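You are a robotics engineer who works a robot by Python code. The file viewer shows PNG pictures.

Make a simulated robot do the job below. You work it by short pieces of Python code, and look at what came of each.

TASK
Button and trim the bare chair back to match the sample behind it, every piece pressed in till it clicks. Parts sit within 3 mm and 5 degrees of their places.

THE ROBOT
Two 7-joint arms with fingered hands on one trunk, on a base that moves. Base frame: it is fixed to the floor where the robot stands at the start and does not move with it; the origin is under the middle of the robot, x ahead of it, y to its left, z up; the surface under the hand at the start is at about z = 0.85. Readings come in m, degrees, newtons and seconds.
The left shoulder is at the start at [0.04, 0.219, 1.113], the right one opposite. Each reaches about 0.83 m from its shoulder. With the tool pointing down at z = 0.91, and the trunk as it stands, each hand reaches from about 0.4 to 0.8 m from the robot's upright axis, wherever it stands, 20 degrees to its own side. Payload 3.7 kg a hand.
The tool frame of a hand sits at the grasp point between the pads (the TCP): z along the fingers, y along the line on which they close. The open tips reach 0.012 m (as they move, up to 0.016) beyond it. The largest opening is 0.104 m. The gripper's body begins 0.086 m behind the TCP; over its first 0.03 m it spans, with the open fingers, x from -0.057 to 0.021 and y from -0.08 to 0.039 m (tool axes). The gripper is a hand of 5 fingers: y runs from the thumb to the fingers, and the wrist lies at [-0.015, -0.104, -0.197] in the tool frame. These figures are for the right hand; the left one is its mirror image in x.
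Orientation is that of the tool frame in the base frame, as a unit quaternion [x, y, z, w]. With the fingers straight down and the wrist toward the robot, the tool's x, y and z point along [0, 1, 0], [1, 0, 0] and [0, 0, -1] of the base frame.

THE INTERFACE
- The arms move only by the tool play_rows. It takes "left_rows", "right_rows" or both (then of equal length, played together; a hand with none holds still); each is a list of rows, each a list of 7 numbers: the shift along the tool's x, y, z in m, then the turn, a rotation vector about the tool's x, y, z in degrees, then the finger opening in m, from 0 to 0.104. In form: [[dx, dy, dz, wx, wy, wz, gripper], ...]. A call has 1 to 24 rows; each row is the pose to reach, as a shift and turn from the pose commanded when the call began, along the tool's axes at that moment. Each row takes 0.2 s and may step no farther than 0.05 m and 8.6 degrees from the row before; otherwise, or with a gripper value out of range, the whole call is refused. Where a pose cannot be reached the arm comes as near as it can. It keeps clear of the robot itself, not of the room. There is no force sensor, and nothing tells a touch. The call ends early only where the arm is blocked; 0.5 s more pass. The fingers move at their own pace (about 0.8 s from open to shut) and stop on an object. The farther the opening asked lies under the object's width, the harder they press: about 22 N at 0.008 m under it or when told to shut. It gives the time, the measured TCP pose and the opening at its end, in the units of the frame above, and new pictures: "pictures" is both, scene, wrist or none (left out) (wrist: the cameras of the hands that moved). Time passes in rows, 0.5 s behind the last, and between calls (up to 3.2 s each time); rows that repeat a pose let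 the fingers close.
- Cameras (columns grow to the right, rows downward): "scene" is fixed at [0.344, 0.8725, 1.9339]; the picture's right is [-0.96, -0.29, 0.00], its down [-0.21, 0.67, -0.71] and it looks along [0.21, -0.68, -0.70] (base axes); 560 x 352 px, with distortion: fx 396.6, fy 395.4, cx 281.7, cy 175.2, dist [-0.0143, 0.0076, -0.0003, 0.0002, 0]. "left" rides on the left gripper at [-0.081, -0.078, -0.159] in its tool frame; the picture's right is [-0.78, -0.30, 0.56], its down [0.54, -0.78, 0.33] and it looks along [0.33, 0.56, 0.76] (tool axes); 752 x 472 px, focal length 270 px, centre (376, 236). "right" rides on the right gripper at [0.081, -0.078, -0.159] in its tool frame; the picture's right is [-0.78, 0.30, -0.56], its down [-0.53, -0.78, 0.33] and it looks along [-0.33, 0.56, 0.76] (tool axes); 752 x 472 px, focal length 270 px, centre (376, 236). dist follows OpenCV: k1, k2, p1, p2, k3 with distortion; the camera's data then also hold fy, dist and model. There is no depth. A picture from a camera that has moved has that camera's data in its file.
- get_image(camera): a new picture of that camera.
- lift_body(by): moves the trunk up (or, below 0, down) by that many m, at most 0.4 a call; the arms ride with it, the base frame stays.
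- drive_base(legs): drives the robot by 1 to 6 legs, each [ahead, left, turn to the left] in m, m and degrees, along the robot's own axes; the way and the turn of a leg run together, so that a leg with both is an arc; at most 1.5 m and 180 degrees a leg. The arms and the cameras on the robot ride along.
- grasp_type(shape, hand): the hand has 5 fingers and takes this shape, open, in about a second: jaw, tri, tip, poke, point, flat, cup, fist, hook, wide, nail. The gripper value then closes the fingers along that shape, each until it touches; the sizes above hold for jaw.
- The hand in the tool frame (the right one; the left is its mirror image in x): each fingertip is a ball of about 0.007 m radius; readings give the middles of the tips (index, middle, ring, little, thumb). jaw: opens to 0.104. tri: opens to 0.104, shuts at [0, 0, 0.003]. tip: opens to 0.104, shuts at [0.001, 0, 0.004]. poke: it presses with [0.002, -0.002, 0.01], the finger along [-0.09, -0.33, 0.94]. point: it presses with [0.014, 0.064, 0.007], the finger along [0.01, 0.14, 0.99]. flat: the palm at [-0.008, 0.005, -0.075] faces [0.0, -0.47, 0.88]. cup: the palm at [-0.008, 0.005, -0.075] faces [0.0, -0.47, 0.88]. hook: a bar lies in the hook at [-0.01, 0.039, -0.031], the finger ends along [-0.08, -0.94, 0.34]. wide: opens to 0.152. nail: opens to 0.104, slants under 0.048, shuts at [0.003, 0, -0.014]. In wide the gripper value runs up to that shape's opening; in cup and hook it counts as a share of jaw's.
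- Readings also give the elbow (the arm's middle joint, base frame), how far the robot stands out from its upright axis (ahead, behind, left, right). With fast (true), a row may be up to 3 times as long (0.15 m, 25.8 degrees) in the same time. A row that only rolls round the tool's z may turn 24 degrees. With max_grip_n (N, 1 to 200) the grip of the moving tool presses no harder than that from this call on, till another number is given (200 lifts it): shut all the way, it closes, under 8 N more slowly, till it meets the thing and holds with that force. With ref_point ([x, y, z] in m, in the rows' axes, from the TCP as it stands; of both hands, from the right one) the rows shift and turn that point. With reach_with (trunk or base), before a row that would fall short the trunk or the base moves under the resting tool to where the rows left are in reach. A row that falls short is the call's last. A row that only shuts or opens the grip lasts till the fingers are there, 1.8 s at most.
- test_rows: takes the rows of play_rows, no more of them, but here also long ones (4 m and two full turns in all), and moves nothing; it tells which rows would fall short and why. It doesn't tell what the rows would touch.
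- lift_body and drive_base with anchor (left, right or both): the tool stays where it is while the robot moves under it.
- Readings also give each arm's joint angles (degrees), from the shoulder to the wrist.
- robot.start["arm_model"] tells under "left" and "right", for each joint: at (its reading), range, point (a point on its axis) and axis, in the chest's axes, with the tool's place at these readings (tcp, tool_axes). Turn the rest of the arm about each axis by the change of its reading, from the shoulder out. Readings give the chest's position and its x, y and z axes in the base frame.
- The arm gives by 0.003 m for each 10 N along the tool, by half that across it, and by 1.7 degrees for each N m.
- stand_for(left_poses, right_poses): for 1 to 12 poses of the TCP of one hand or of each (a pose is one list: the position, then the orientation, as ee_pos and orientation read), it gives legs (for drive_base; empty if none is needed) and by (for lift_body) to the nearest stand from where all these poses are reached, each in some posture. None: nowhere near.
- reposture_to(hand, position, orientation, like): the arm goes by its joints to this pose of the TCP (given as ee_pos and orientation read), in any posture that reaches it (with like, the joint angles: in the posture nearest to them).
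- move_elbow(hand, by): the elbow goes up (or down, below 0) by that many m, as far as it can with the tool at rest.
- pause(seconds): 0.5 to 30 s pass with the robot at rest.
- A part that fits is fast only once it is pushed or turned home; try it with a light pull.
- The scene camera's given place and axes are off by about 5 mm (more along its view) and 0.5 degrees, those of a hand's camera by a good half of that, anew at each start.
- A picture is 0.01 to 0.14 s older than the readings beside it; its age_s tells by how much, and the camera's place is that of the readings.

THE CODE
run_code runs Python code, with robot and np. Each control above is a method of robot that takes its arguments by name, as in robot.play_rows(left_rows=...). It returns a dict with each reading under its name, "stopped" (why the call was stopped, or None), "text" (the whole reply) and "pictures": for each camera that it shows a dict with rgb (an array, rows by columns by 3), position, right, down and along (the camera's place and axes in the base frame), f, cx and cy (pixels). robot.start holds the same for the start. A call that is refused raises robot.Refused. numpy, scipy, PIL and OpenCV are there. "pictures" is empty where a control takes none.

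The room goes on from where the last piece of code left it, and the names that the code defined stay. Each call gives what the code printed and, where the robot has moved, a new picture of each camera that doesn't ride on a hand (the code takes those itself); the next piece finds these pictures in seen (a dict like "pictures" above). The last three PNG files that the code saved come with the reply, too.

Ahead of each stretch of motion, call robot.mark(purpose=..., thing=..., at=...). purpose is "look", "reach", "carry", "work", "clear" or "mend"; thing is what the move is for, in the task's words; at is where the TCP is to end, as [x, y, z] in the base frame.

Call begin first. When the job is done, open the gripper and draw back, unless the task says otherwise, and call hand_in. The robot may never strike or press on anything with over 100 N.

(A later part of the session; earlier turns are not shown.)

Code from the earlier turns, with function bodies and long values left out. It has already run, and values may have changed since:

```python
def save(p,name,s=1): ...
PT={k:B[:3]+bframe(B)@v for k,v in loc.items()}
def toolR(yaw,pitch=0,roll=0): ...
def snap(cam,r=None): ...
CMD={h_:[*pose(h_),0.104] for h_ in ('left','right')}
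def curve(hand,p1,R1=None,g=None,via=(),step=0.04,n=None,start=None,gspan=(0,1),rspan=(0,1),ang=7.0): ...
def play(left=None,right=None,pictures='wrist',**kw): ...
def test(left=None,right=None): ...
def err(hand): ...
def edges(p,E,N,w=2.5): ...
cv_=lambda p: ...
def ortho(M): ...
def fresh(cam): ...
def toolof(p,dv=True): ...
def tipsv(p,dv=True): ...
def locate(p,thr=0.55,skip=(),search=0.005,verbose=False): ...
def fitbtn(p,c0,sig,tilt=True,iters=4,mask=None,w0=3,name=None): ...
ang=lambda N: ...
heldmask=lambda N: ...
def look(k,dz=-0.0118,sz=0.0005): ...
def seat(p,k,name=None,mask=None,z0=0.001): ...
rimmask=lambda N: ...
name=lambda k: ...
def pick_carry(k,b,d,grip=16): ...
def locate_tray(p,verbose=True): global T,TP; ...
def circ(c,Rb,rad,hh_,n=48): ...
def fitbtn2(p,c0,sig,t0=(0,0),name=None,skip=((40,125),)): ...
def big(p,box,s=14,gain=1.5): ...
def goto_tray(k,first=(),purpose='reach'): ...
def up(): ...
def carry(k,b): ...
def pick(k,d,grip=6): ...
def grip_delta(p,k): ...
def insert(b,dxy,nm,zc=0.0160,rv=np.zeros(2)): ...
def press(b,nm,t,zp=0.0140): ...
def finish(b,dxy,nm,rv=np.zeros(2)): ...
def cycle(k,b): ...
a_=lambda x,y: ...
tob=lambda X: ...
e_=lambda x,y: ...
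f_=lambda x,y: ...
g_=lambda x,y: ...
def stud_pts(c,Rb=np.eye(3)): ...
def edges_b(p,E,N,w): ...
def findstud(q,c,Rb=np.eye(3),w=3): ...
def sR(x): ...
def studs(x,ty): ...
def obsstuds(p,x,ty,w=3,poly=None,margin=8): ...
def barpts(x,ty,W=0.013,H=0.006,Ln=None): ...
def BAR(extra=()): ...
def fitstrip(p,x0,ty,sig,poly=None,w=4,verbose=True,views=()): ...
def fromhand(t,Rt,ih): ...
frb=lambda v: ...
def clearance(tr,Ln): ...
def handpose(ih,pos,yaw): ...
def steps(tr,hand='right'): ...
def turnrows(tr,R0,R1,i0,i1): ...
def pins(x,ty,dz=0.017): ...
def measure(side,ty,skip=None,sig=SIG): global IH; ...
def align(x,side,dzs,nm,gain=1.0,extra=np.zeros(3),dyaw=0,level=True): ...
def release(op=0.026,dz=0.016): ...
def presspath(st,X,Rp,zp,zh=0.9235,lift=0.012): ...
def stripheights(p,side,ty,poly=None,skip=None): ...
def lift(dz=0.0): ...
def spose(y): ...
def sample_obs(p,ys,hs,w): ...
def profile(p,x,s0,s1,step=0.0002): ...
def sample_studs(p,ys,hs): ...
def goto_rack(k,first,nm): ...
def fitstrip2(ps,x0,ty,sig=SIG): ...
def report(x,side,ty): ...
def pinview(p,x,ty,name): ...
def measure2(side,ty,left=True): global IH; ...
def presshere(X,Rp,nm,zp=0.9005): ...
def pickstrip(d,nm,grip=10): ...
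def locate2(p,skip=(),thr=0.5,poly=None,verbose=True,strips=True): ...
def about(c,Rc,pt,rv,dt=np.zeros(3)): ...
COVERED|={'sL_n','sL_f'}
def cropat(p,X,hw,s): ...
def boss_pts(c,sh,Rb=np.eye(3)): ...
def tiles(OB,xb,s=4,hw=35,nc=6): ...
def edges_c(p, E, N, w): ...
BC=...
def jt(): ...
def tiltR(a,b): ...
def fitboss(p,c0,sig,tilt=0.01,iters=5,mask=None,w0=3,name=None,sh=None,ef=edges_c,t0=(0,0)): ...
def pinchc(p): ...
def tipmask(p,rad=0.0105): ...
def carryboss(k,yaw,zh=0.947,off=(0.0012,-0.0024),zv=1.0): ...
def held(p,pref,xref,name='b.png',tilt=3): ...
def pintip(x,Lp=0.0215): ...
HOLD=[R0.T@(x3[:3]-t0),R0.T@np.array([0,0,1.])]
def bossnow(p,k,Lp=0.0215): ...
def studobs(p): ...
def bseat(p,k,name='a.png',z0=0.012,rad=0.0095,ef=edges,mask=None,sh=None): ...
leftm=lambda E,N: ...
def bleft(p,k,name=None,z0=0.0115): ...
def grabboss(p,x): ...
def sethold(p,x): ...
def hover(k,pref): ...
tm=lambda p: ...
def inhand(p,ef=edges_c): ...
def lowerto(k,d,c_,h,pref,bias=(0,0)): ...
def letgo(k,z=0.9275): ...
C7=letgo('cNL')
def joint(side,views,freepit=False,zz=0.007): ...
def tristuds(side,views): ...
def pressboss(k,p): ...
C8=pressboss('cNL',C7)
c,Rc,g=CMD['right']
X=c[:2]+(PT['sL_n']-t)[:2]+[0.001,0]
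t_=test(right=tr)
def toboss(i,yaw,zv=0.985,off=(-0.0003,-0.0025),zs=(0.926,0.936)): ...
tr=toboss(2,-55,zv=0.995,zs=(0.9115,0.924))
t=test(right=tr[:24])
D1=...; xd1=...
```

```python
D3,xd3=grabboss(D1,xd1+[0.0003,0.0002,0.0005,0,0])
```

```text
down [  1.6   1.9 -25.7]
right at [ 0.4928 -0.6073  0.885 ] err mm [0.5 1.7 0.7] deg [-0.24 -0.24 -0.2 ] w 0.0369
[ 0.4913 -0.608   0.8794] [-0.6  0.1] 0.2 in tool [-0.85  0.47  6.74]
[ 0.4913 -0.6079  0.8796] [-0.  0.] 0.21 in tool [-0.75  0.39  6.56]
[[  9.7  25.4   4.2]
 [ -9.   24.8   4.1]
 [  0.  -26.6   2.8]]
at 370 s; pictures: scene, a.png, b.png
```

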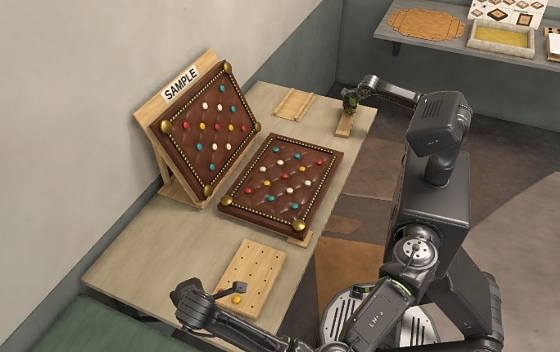

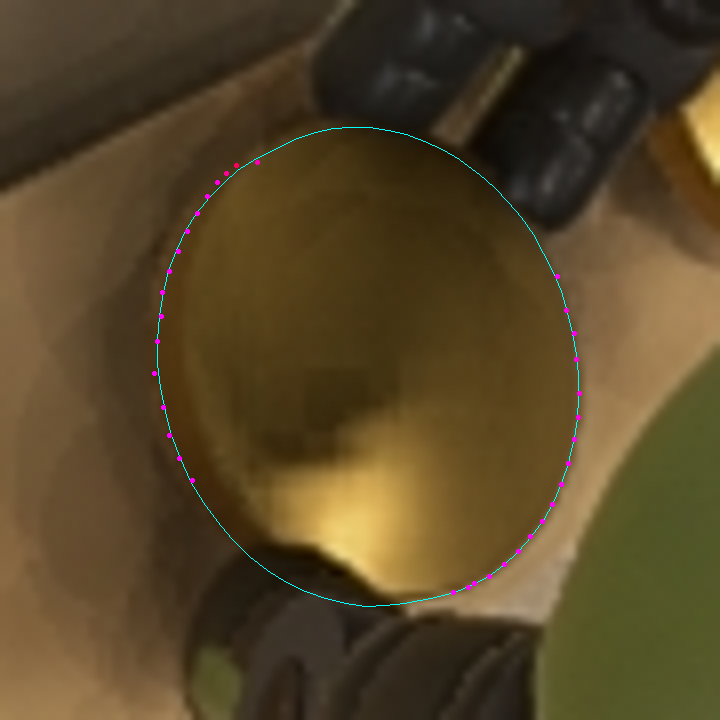

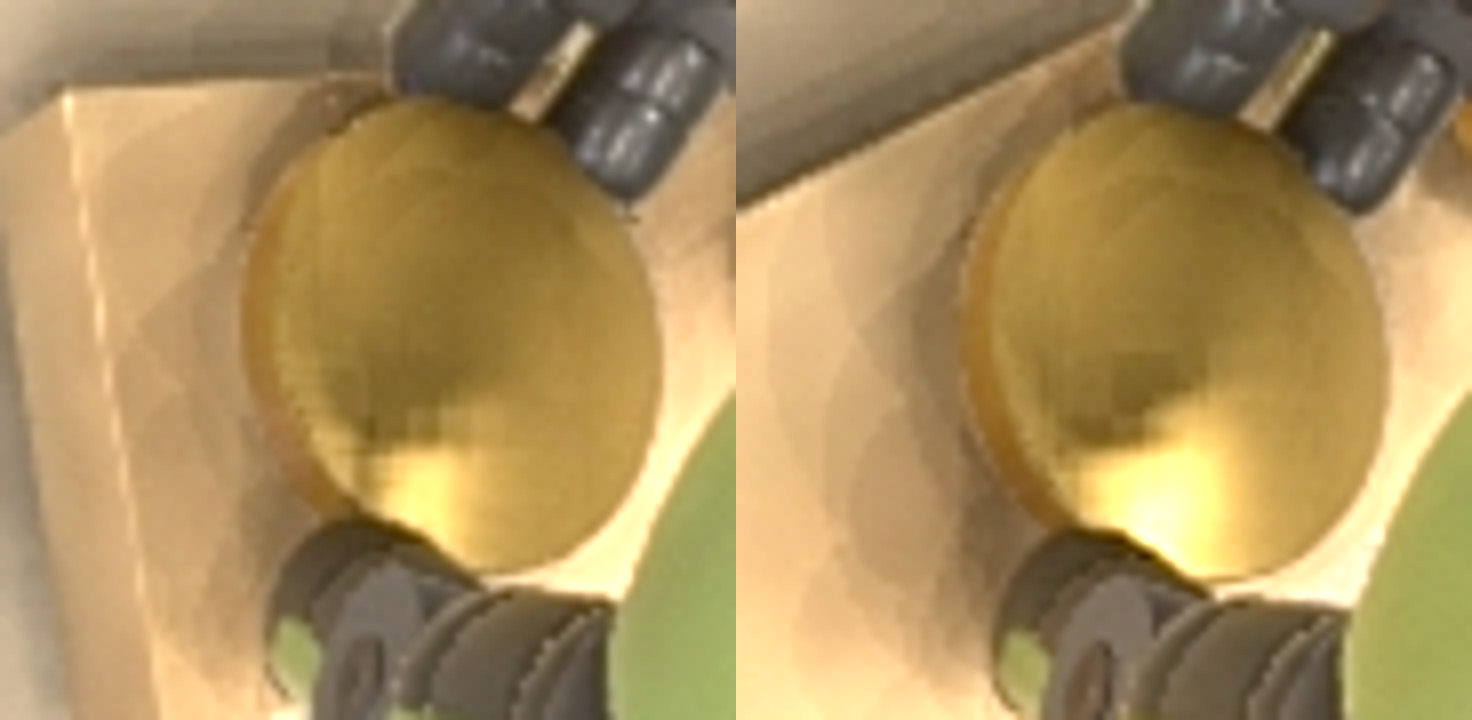

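```python
sethold(D3,xd3)
Rp=toolR(-25,-1);off=np.array([0.0010,-0.0026])-(Rp@HOLD[0])[:2]
tr=carryboss('cFR',-25,zh=0.946,off=off,zv=0.985)
print(len(tr),steps(tr));print(np.array([t[0] for t in tr]).round(3)[::2]);t=test(right=tr[:24]);print(t)
if t.startswith('every'):
    robot.mark(purpose='carry',thing='corner boss',at=[float(PT['cFR'][0]),float(PT['cFR'][1]),0.91])
    r=play(right=tr);print(err('right'),jt())
    D4,(d,c_,n_)=hover('cFR',D3);print('in hand',inhand(D3),inhand(D4),inhand(D3,edges),inhand(D4,edges))
```

```text
hold [-0.4819  0.2247  6.0579] [-0.0001  0.0239 -0.9997]
16 (np.float64(0.04284344487910463), np.float64(3.5754084723682715))
[[ 0.492 -0.609  0.888]
 [ 0.492 -0.609  0.906]
 [ 0.507 -0.594  0.935]
 [ 0.549 -0.548  0.957]
 [ 0.604 -0.489  0.969]
 [ 0.661 -0.427  0.972]
 [ 0.712 -0.372  0.967]
 [ 0.748 -0.334  0.955]]
every row is in reach
right fingertips at the last pose, as now bent (base frame): [[0.781, -0.325, 0.942], [0.773, -0.341, 0.942], [0.736, -0.342, 1.008], [0.732, -0.351, 1.014], [0.731, -0.312, 0.942]]
right at [ 0.7543 -0.3226  0.9454] err mm [-0.6  3.2 -0.6] deg [-0.04 -0.07 -0.  ] w 0.0368 [112.2, 55.4, -119.5, 86.6, -111.4, 59.3, -115.7]
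locate {'b02': 0.1, 'cFR': 0.1} studs 17 [0.4 0.5 0.2] [-0.    0.03 -0.03]
pin-hole [-0.09 -0.21 27.49] rim over plane 49.0 lean [0.32 0.  ] tool-cmd [-1.   2.4 -1. ]
ring [0.  0.2 0. ] 0.6998595
in hand (array([-0.5 ,  0.26,  6.06]), 0.25) (array([-0.59,  0.55,  6.06]), 0.21) (array([-0.43,  0.54,  6.07]), 0.25) (array([-0.57,  0.65,  6.07]), 0.19)
at 374 s; pictures: scene, a.png, b.png
```

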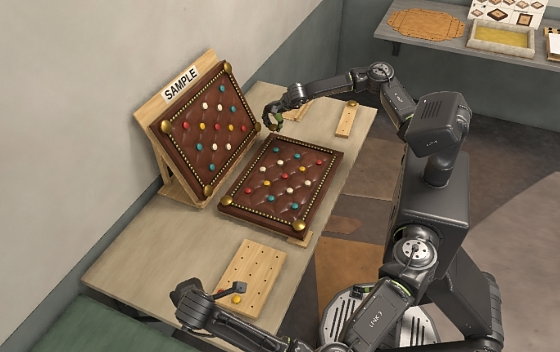

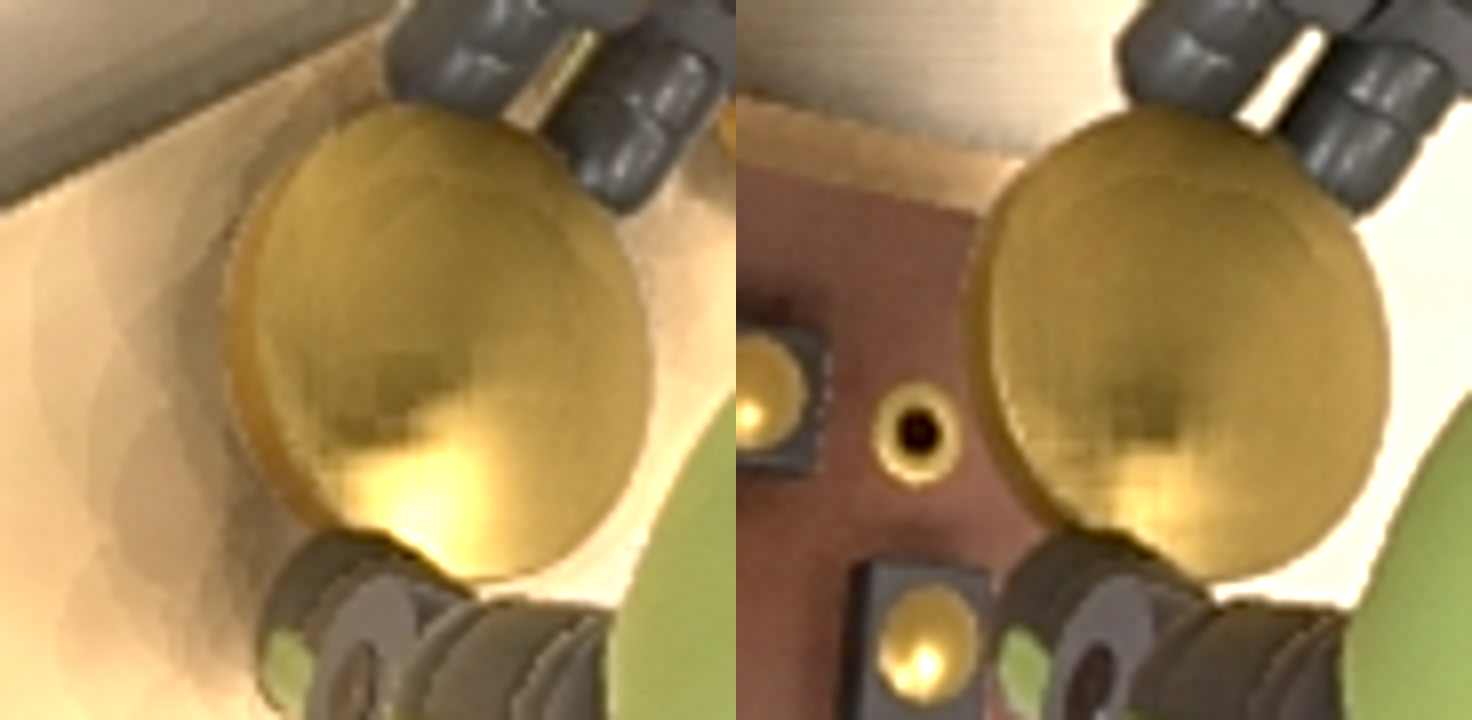

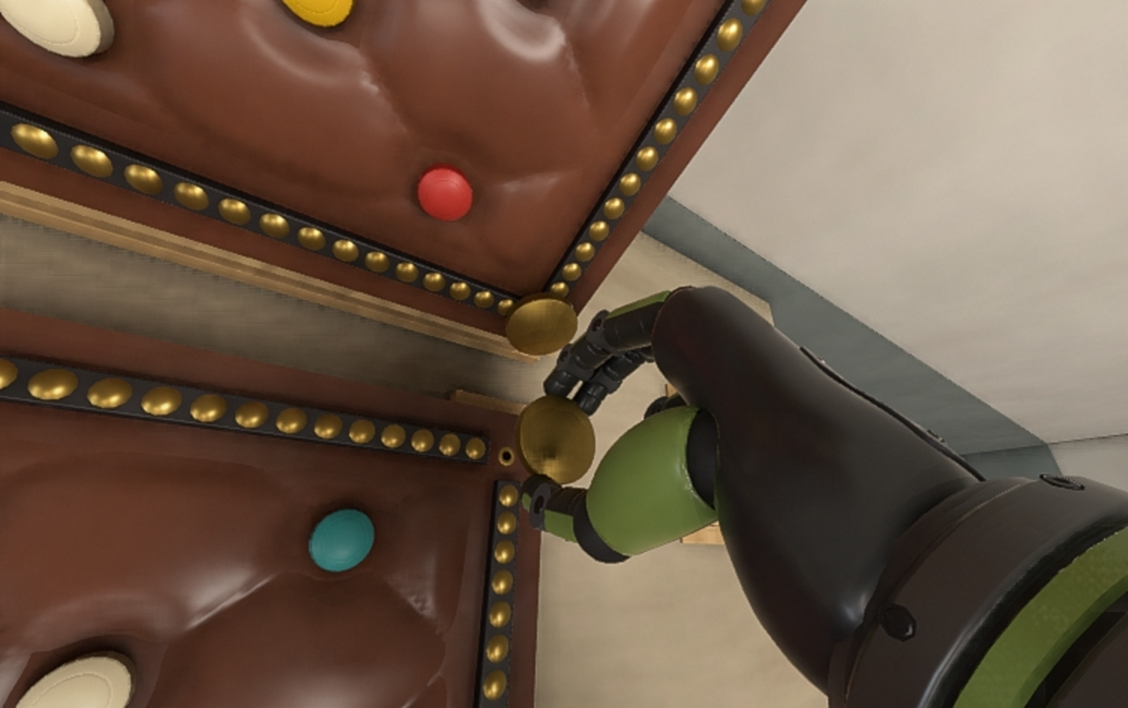

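```python
D5,(d,c_,n_)=lowerto('cFR',d,c_,0.0265,D4,bias=(-0.0001,0.0))
```

```text
right at [ 0.7536 -0.3218  0.9235] err mm [-1.3  3.8 -0. ] deg [-0.04 -0.07 -0.  ] w 0.0368
locate {'b02': 0.1} studs 15 [ 0.9 -0.2  1.1] [ 0.    0.05 -0.  ]
pin-hole [-0.65  0.44  5.46] rim over plane 27.0 lean [ 0.3  -0.04] tool-cmd [-1.5  2.8 -0.5]
in hand (array([-0.59,  0.55,  6.06]), 0.21) (array([-0.78,  0.81,  6.07]), 0.21) (array([-0.57,  0.65,  6.07]), 0.19) (array([-0.22,  0.3 ,  6.06]), 0.36)
at 375 s; pictures: scene, a.png
```

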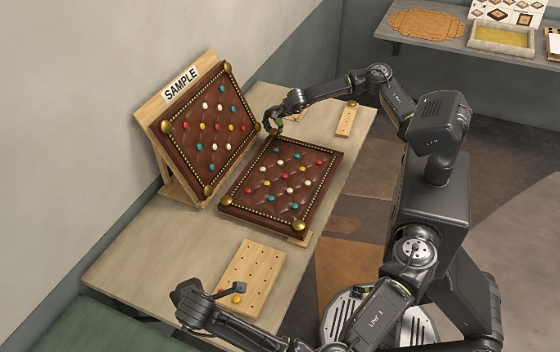

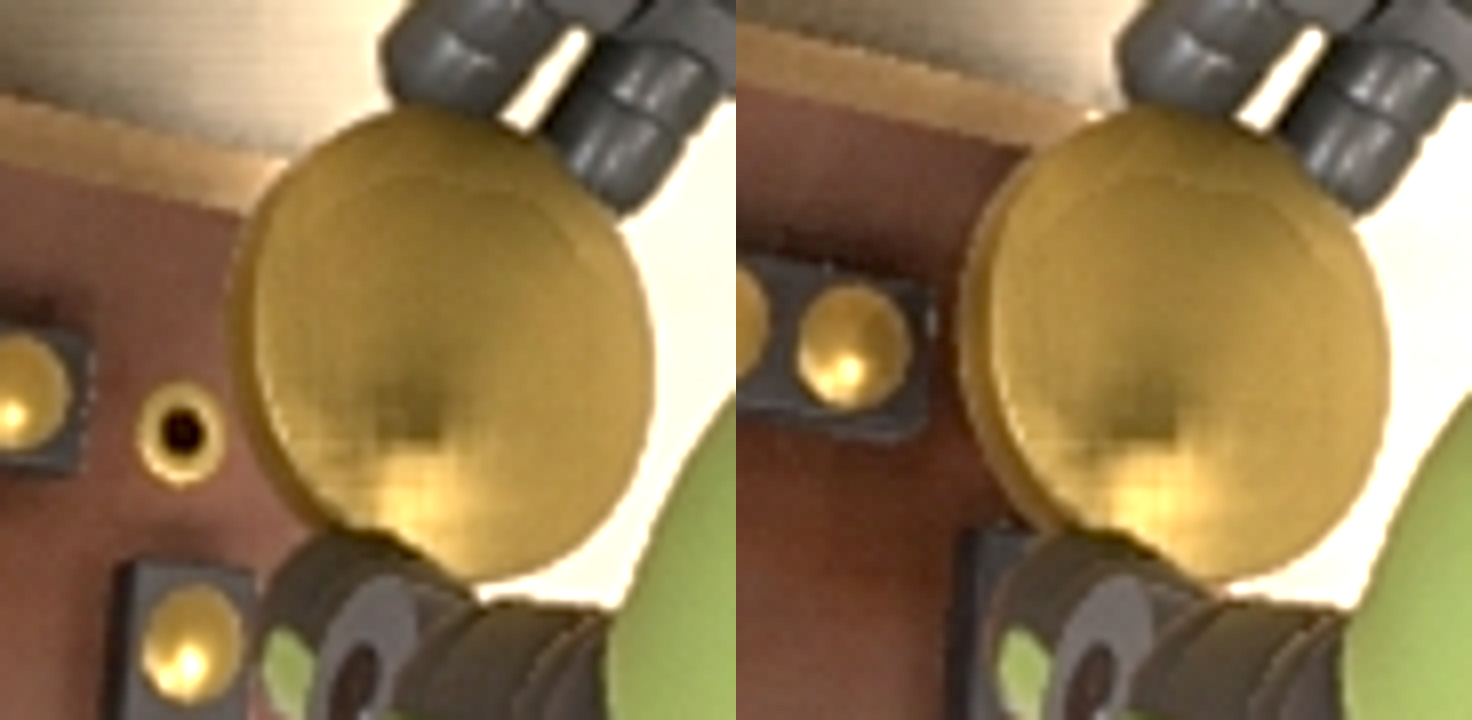

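```python
D6,(d,c_,n_)=lowerto('cFR',d*0.7,c_,0.0165,D5)
```

```text
right at [ 0.7557 -0.322   0.9136] err mm [0.3 3.9 0.5] deg [-0.04 -0.07 -0.  ] w 0.0368
locate {'b02': 0.1} studs 14 [0.7 0.3 0.4] [-0.02  0.04  0.  ]
pin-hole [-0.04 -0.29 -4.65] rim over plane 16.8 lean [ 0.33 -0.07] tool-cmd [-1.4  2.4 -0.1]
in hand (array([-0.78,  0.81,  6.07]), 0.21) (array([-0.73,  0.81,  6.07]), 0.3) (array([-0.22,  0.3 ,  6.06]), 0.36) (array([-0.25,  0.43,  6.06]), 0.36)
at 376 s; pictures: scene, a.png
```

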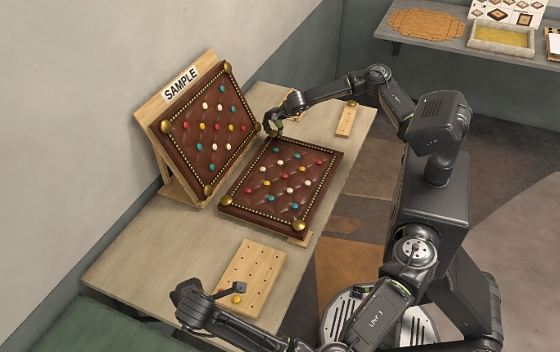

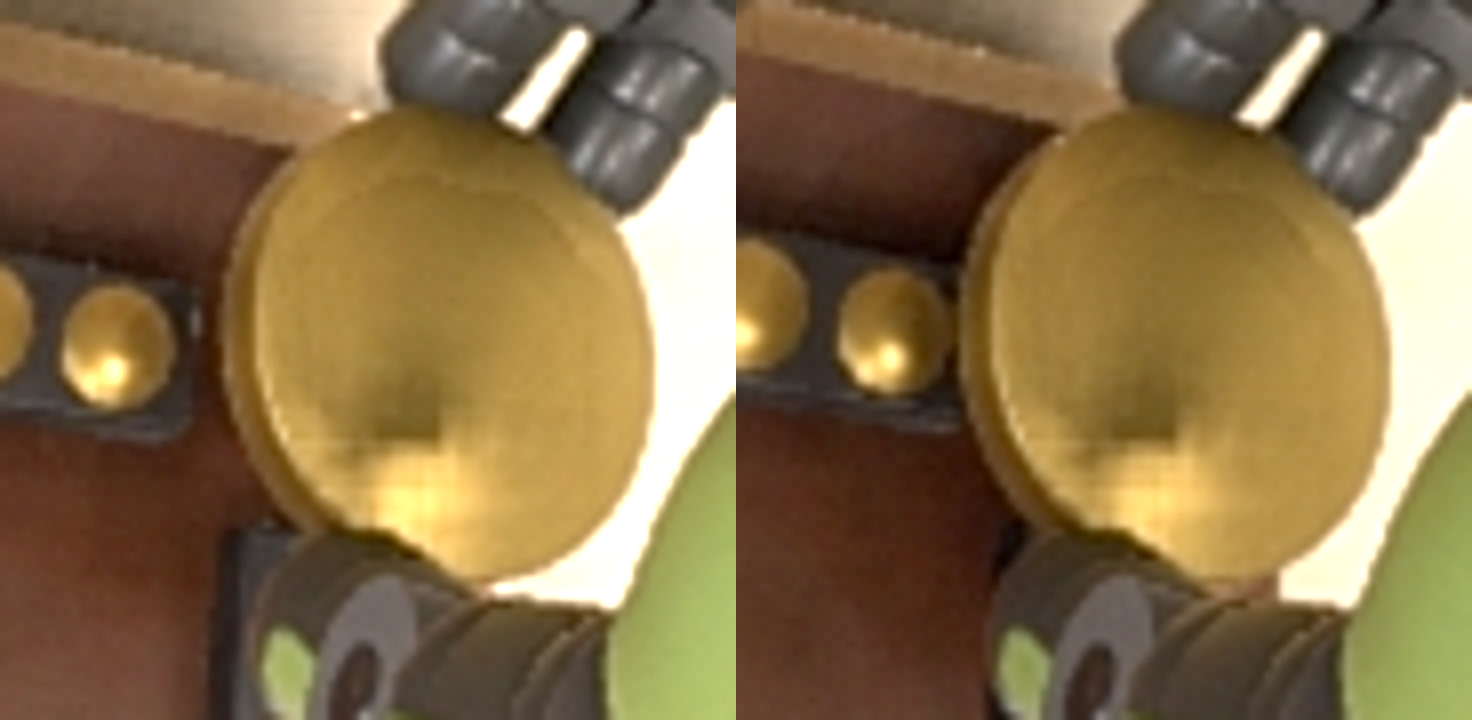

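```python
D7=letgo('cFR',0.9255);print(toolof(D7)[0]-CMD['right'][0])
```

```text
right at [ 0.7559 -0.3208  0.9275] err mm [0.5 5.1 2. ] deg [-0.08 -0.23 -0.  ] w 0.0517
locate {'b02': 0.2} studs 15 [ 1.8 -1.   1.5] [0.01 0.09 0.02]
cFR rim bottom vs hole [ 0.    0.   12.15] rms 0.26
cFR rim bottom (near edge) 11.34 rms 0.27
[-0.0009  0.0036  0.0002]
at 378 s; pictures: scene, a.png
```

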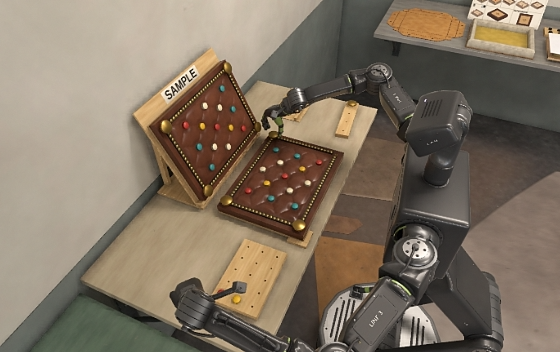

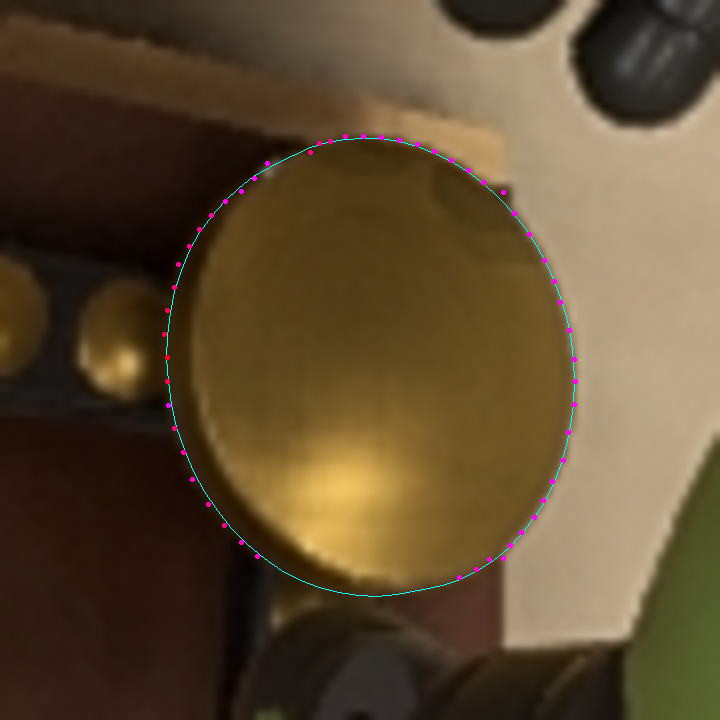

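```python
def pressboss(k,p):
    c,Rc,g=CMD['right'];t,Rt=toolof(p);X=c[:2]+(PT[k]-t)[:2]-(Rt@[-0.0005,-0.0003,0])[:2];oz=(t-c)[2]
    robot.mark(purpose='work',thing='corner boss',at=[float(X[0]),float(X[1]),0.921])
    tr=[(np.r_[X,0.9282-oz],Rc,0.025),(np.r_[X,0.9282-oz],Rc,0.0)]+[(np.r_[X,z-oz],Rc,0.0) for z in (0.9235,0.9185,0.9145,0.9116)]
    play(right=tr,max_grip_n=12);print(err('right'))
    p9=snap('right');locate2(p9,skip=(k,));print('tool',toolof(p9)[0],p9['tips'][[0,1,4]]);bleft(p,k,'a.png');bleft(p9,k,'b.png',0.0102);return p9
D8=pressboss('cFR',D7);COVERED.add('cFR')
```

```text
right at [ 0.7549 -0.3223  0.922 ] err mm [-0.5  4.7 10.6] deg [ 0.11 -0.52 -0.06] w 0.0001
locate {'b02': 0.2} studs 16 [1.3 0.3 2.8] [-0.01  0.09 -0.  ]
tool [ 0.754  -0.3229  0.9218] [[ 0.009   0.0025  0.0043]
 [-0.0082  0.0022  0.0034]
 [ 0.0002 -0.005   0.0032]]
cFR rim bottom (near edge) 11.34 rms 0.27
cFR rim bottom (near edge) 9.58 rms 0.33
at 381 s; pictures: scene, a.png, b.png
```

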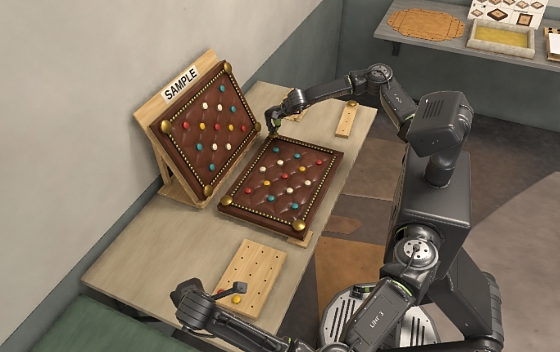

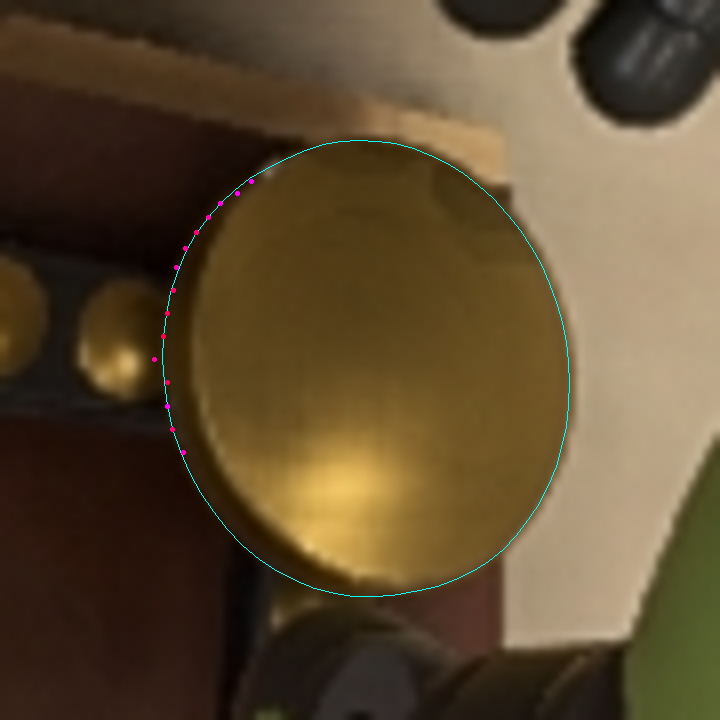

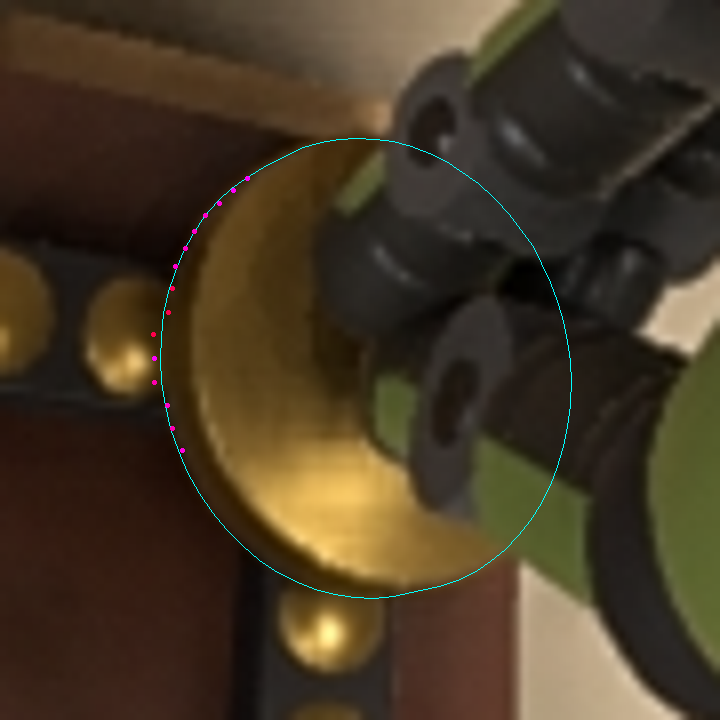

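```python
tr=toboss(3,-62,zv=0.975,zs=(0.923,0.934),off=(0.0008,-0.0012))
print(len(tr),steps(tr));print(np.array([t[0] for t in tr]).round(3)[::2]);t=test(right=tr[:24]);print(t)
for yaw in (-10,0,10):
    print(yaw,test(right=tr[3::4]+[tr[-1],(np.r_[0.49,-0.48,0.98],toolR((yaw-62)/2,-1),0.03),(np.r_[PT['cNR'][:2]+[0.001,-0.0026],0.946],toolR(yaw,-1),0.03),(np.r_[PT['cNR'][:2]+[0.001,-0.0026],0.911],toolR(yaw,-1),0.03)]))
```

```text
16 (np.float64(0.04377098381535806), np.float64(4.17527010804322))
[[ 0.755 -0.327  0.923]
 [ 0.749 -0.336  0.943]
 [ 0.718 -0.376  0.955]
 [ 0.673 -0.436  0.961]
 [ 0.62  -0.504  0.962]
 [ 0.568 -0.573  0.956]
 [ 0.524 -0.632  0.944]
 [ 0.495 -0.669  0.923]]
every row is in reach
right fingertips at the last pose, as now bent (base frame): [[0.5, -0.669, 0.907], [0.485, -0.677, 0.908], [0.465, -0.676, 0.974], [0.455, -0.68, 0.979], [0.489, -0.667, 0.908]]
-10 right hand would fall short: row 8 (row 8: joint 4 at its end (1 is at the shoulder); short by 0.035 m and 0.0 degrees; the last pose is in reach with the trunk moved by -0.05 m; with reach_with the robot looks for a place from which the rows are in reach)
right fingertips at the last pose, as now bent (base frame): [[0.49, -0.285, 0.906], [0.487, -0.301, 0.907], [0.475, -0.316, 0.973], [0.471, -0.327, 0.978], [0.481, -0.292, 0.907]]
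0 every row is in reach
right fingertips at the last pose, as now bent (base frame): [[0.488, -0.284, 0.906], [0.488, -0.301, 0.907], [0.479, -0.318, 0.973], [0.477, -0.329, 0.978], [0.481, -0.293, 0.907]]
10 every row is in reach
right fingertips at the last pose, as now bent (base frame): [[0.487, -0.284, 0.906], [0.49, -0.301, 0.907], [0.483, -0.319, 0.973], [0.483, -0.33, 0.978], [0.481, -0.294, 0.907]]
at 381 s; pictures: scene
```

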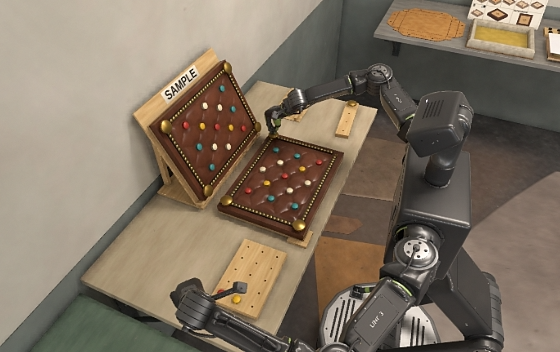

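```python
robot.mark(purpose='reach',thing='corner boss',at=[float(BC[3][0]),float(BC[3][1]),0.885])
r=play(right=tr,max_grip_n=8);print(err('right'),jt())
E1=snap('right');xe1,e=fitboss(E1,BC[3],np.array([.002,.002,.0005]),name='a.png',mask=tipmask(E1));print(xe1,e,pinchc(E1));save(E1,'b.png',1.5)
```

```text
right at [ 0.4926 -0.6723  0.9117] err mm [1.3 1.9 1.7] deg [-0.23 -0.28  0.02] w 0.052 [126.1, 103.0, -119.0, 81.6, -125.3, 67.0, -133.6]
[ 0.4907 -0.672   0.879   0.     -0.    ] 0.26 [ 0.4915 -0.6707  0.9065]
at 384 s; pictures: scene, a.png, b.png
```

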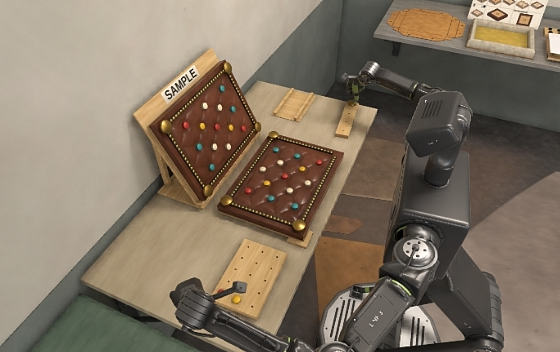

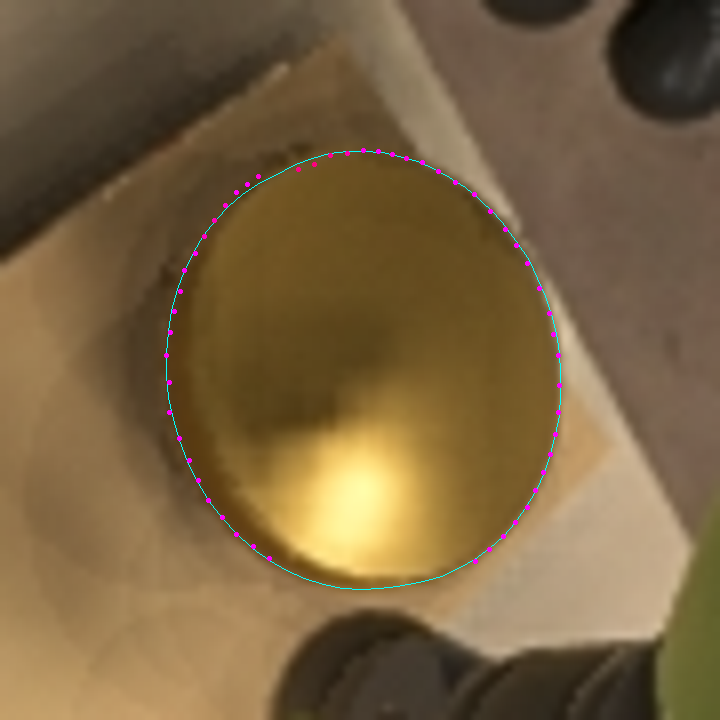

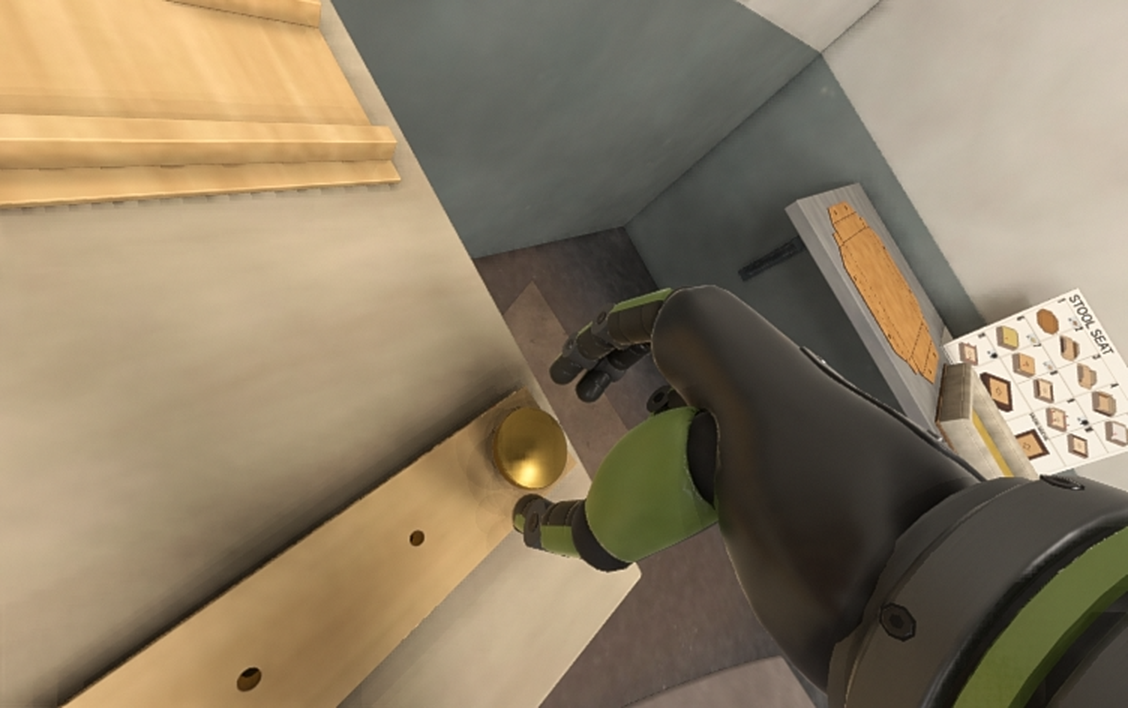

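```python
E3,xe3=grabboss(E1,xe1+[0,0,-0.0003,0,0])
```

```text
down [ -0.8  -1.3 -26.1]
right at [ 0.4904 -0.6721  0.8844] err mm [-0.1  3.4  0.5] deg [-0.34 -0.31  0.02] w 0.0371
[ 0.491  -0.6714  0.8789] [ 0.5 -1. ] 0.21 in tool [-0.08  0.03  5.04]
[ 0.4908 -0.6718  0.8782] [ 0. -0.] 0.21 in tool [-0.48  0.29  5.79]
[[  8.7  25.3   4.1]
 [ -9.2  24.4   3.7]
 [  0.  -24.5   2.9]]
at 387 s; pictures: scene, a.png, b.png
```

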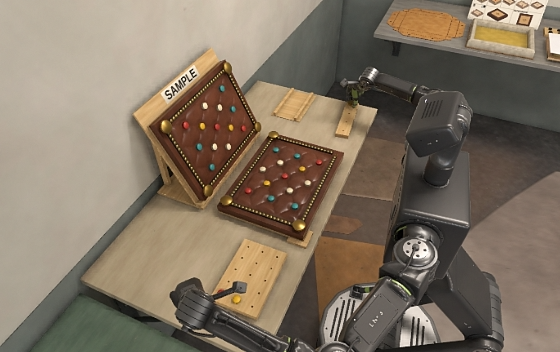

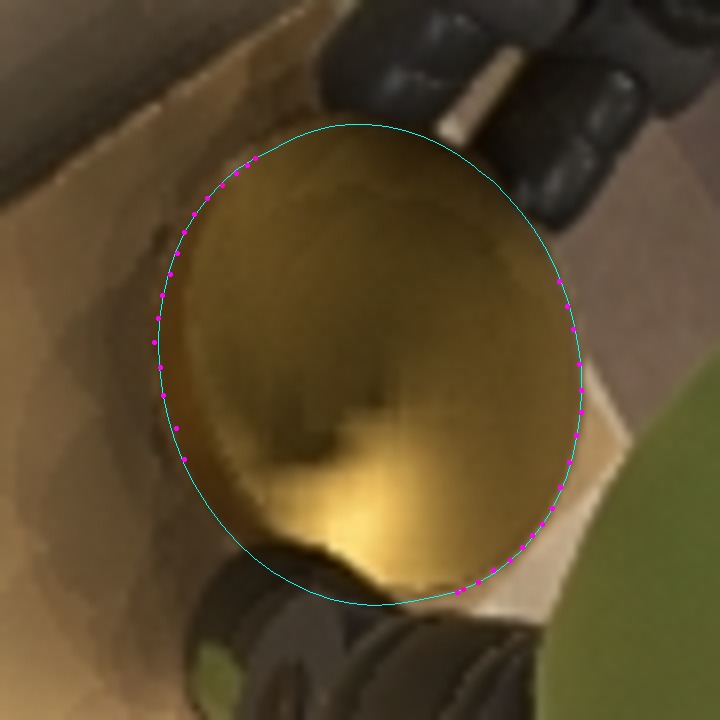

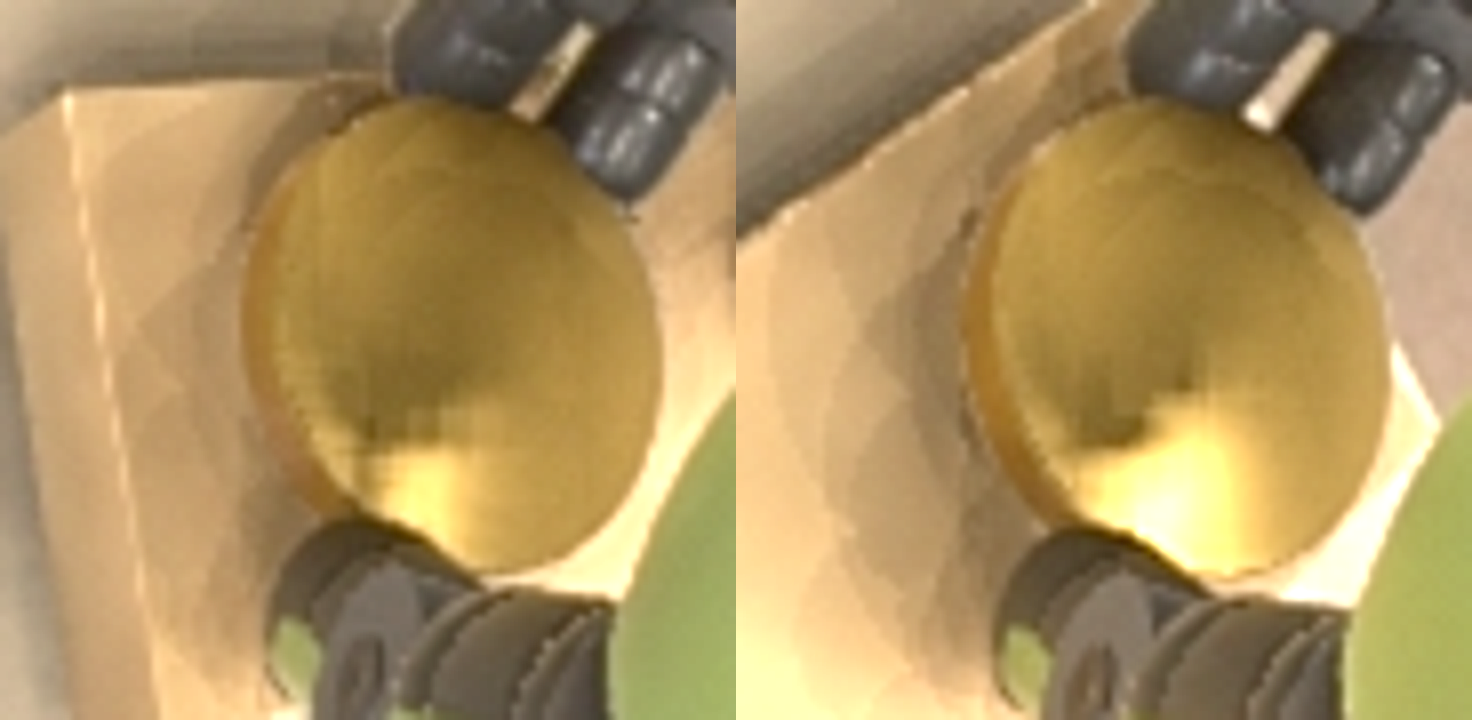

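```python
sethold(E3,xe3)
Rp=toolR(8,-1);off=np.array([0.0010,-0.0028])-(Rp@HOLD[0])[:2]
tr=carryboss('cNR',8,zh=0.945,off=off,zv=0.975)
print(len(tr),steps(tr));print(np.array([t[0] for t in tr]).round(3)[::2]);t=test(right=tr[:24]+[(tr[-1][0]-[0,0,0.034],tr[-1][1],0.03)]);print(t)
if t.startswith('every'):
    robot.mark(purpose='carry',thing='corner boss',at=[float(PT['cNR'][0]),float(PT['cNR'][1]),0.91])
    r=play(right=tr);print(err('right'),jt())
    E4,(d,c_,n_)=hover('cNR',E3);print('in hand',inhand(E3),inhand(E4),inhand(E3,edges),inhand(E4,edges))
```

```text
hold [-0.2192  0.1088  5.2845] [ 0.0028  0.0234 -0.9997]
19 (np.float64(0.03368632892063739), np.float64(6.761292205459773))
[[ 0.49  -0.675  0.888]
 [ 0.49  -0.675  0.906]
 [ 0.49  -0.661  0.928]
 [ 0.49  -0.618  0.945]
 [ 0.489 -0.559  0.956]
 [ 0.489 -0.493  0.962]
 [ 0.488 -0.426  0.964]
 [ 0.487 -0.366  0.962]
 [ 0.487 -0.32   0.956]
 [ 0.486 -0.296  0.945]]
every row is in reach
right fingertips at the last pose, as now bent (base frame): [[0.509, -0.281, 0.906], [0.512, -0.298, 0.906], [0.481, -0.319, 0.971], [0.482, -0.33, 0.977], [0.461, -0.297, 0.906]]
right at [ 0.4857 -0.2919  0.9427] err mm [-0.7  4.1 -2.3] deg [-0.47 -0.09 -0.14] w 0.0364 [128.1, 110.1, -116.9, 139.8, -107.1, 70.9, -155.0]
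locate {'b01': 0.2, 'b02': 0.1, 'b11': 0.2, 'b21': 0.1, 'b22': 0.1, 'b30': 0.2, 'b31': 0.2, 'b41': 0.2, 'b42': 0.1} studs 38 [0.  0.3 0.9] [-0.    0.09 -0.  ]
pin-hole [-1.47  0.71 25.36] rim over plane 46.9 lean [0.29 0.69] tool-cmd [-2.4  3.8 -2.9]
ring [-0.  -0.2  0. ] 0.47477472
in hand (array([-0.26,  0.18,  5.29]), 0.29) (array([0.6 , 0.47, 5.29]), 0.43) (array([0.  , 0.33, 5.29]), 0.24) (array([0.86, 0.21, 5.28]), 0.25)
at 391 s; pictures: scene, a.png, b.png
```

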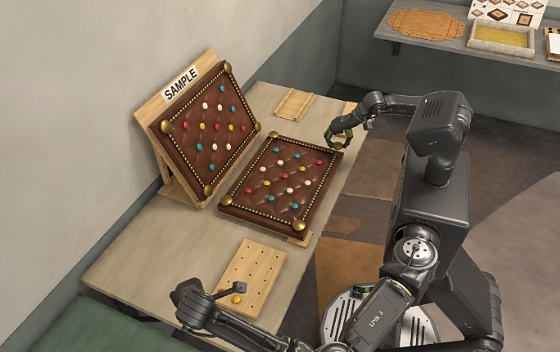

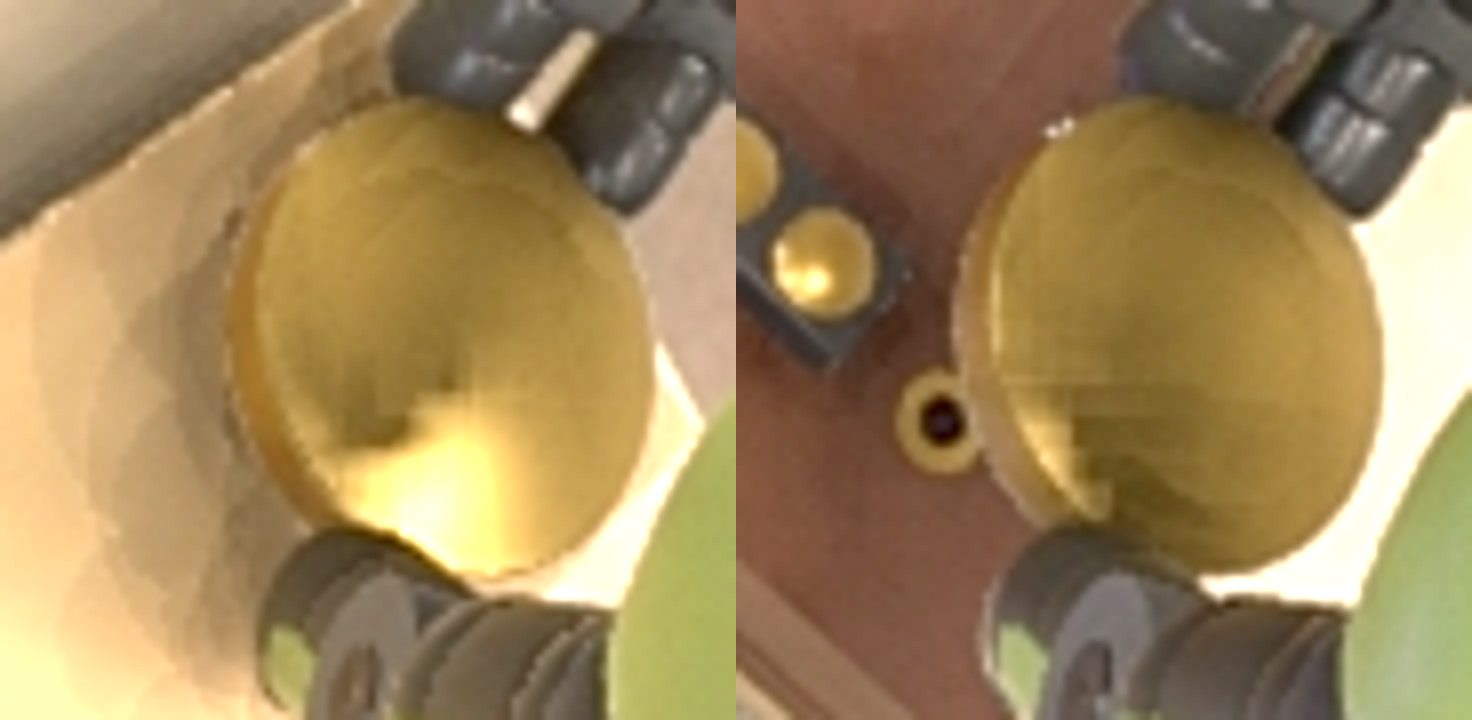

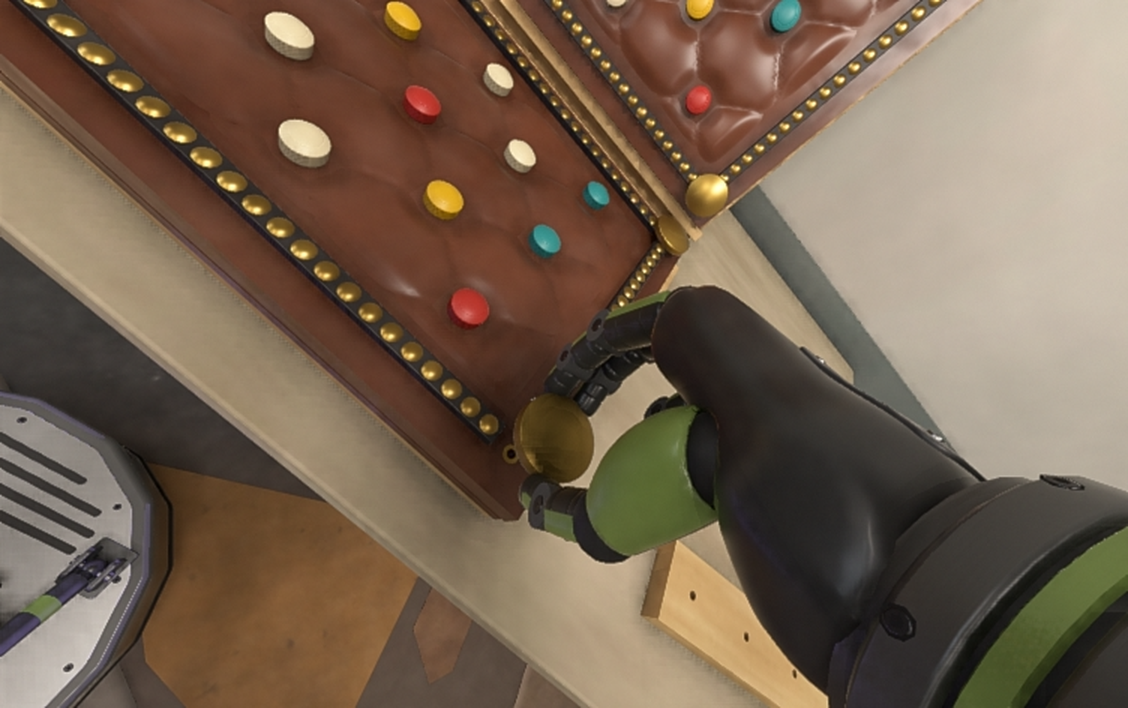

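```python
HOLD[0]=HOLD[0]+np.array([0.86,0.0,0])/1000
d,c_,n_=bossnow(E4,'cNR')
E5,(d,c_,n_)=lowerto('cNR',d,c_,0.0262,E4)
```

```text
pin-hole [-1.58  1.56 25.35] rim over plane 46.9 lean [0.29 0.69] tool-cmd [-2.4  3.8 -2.9]
right at [ 0.4878 -0.295   0.9233] err mm [-0.2  2.5 -1. ] deg [-0.31 -0.08 -0.14] w 0.0361
locate {'b01': 0.2, 'b02': 0.1, 'b11': 0.2, 'b21': 0.1, 'b22': 0.1, 'b31': 0.2, 'b41': 0.3, 'b42': 0.0} studs 36 [-0.4  0.6  0. ] [-0.03  0.05 -0.  ]
pin-hole [ 0.65 -1.46  5.98] rim over plane 27.5 lean [0.27 0.61] tool-cmd [-1.7  2.3 -1.6]
in hand (array([0.64, 0.42, 5.29]), 0.44) (array([ 0.43, -0.22,  5.28]), 0.34) (array([0.85, 0.21, 5.28]), 0.25) (array([0.33, 0.17, 5.29]), 0.18)
at 392 s; pictures: scene, a.png
```

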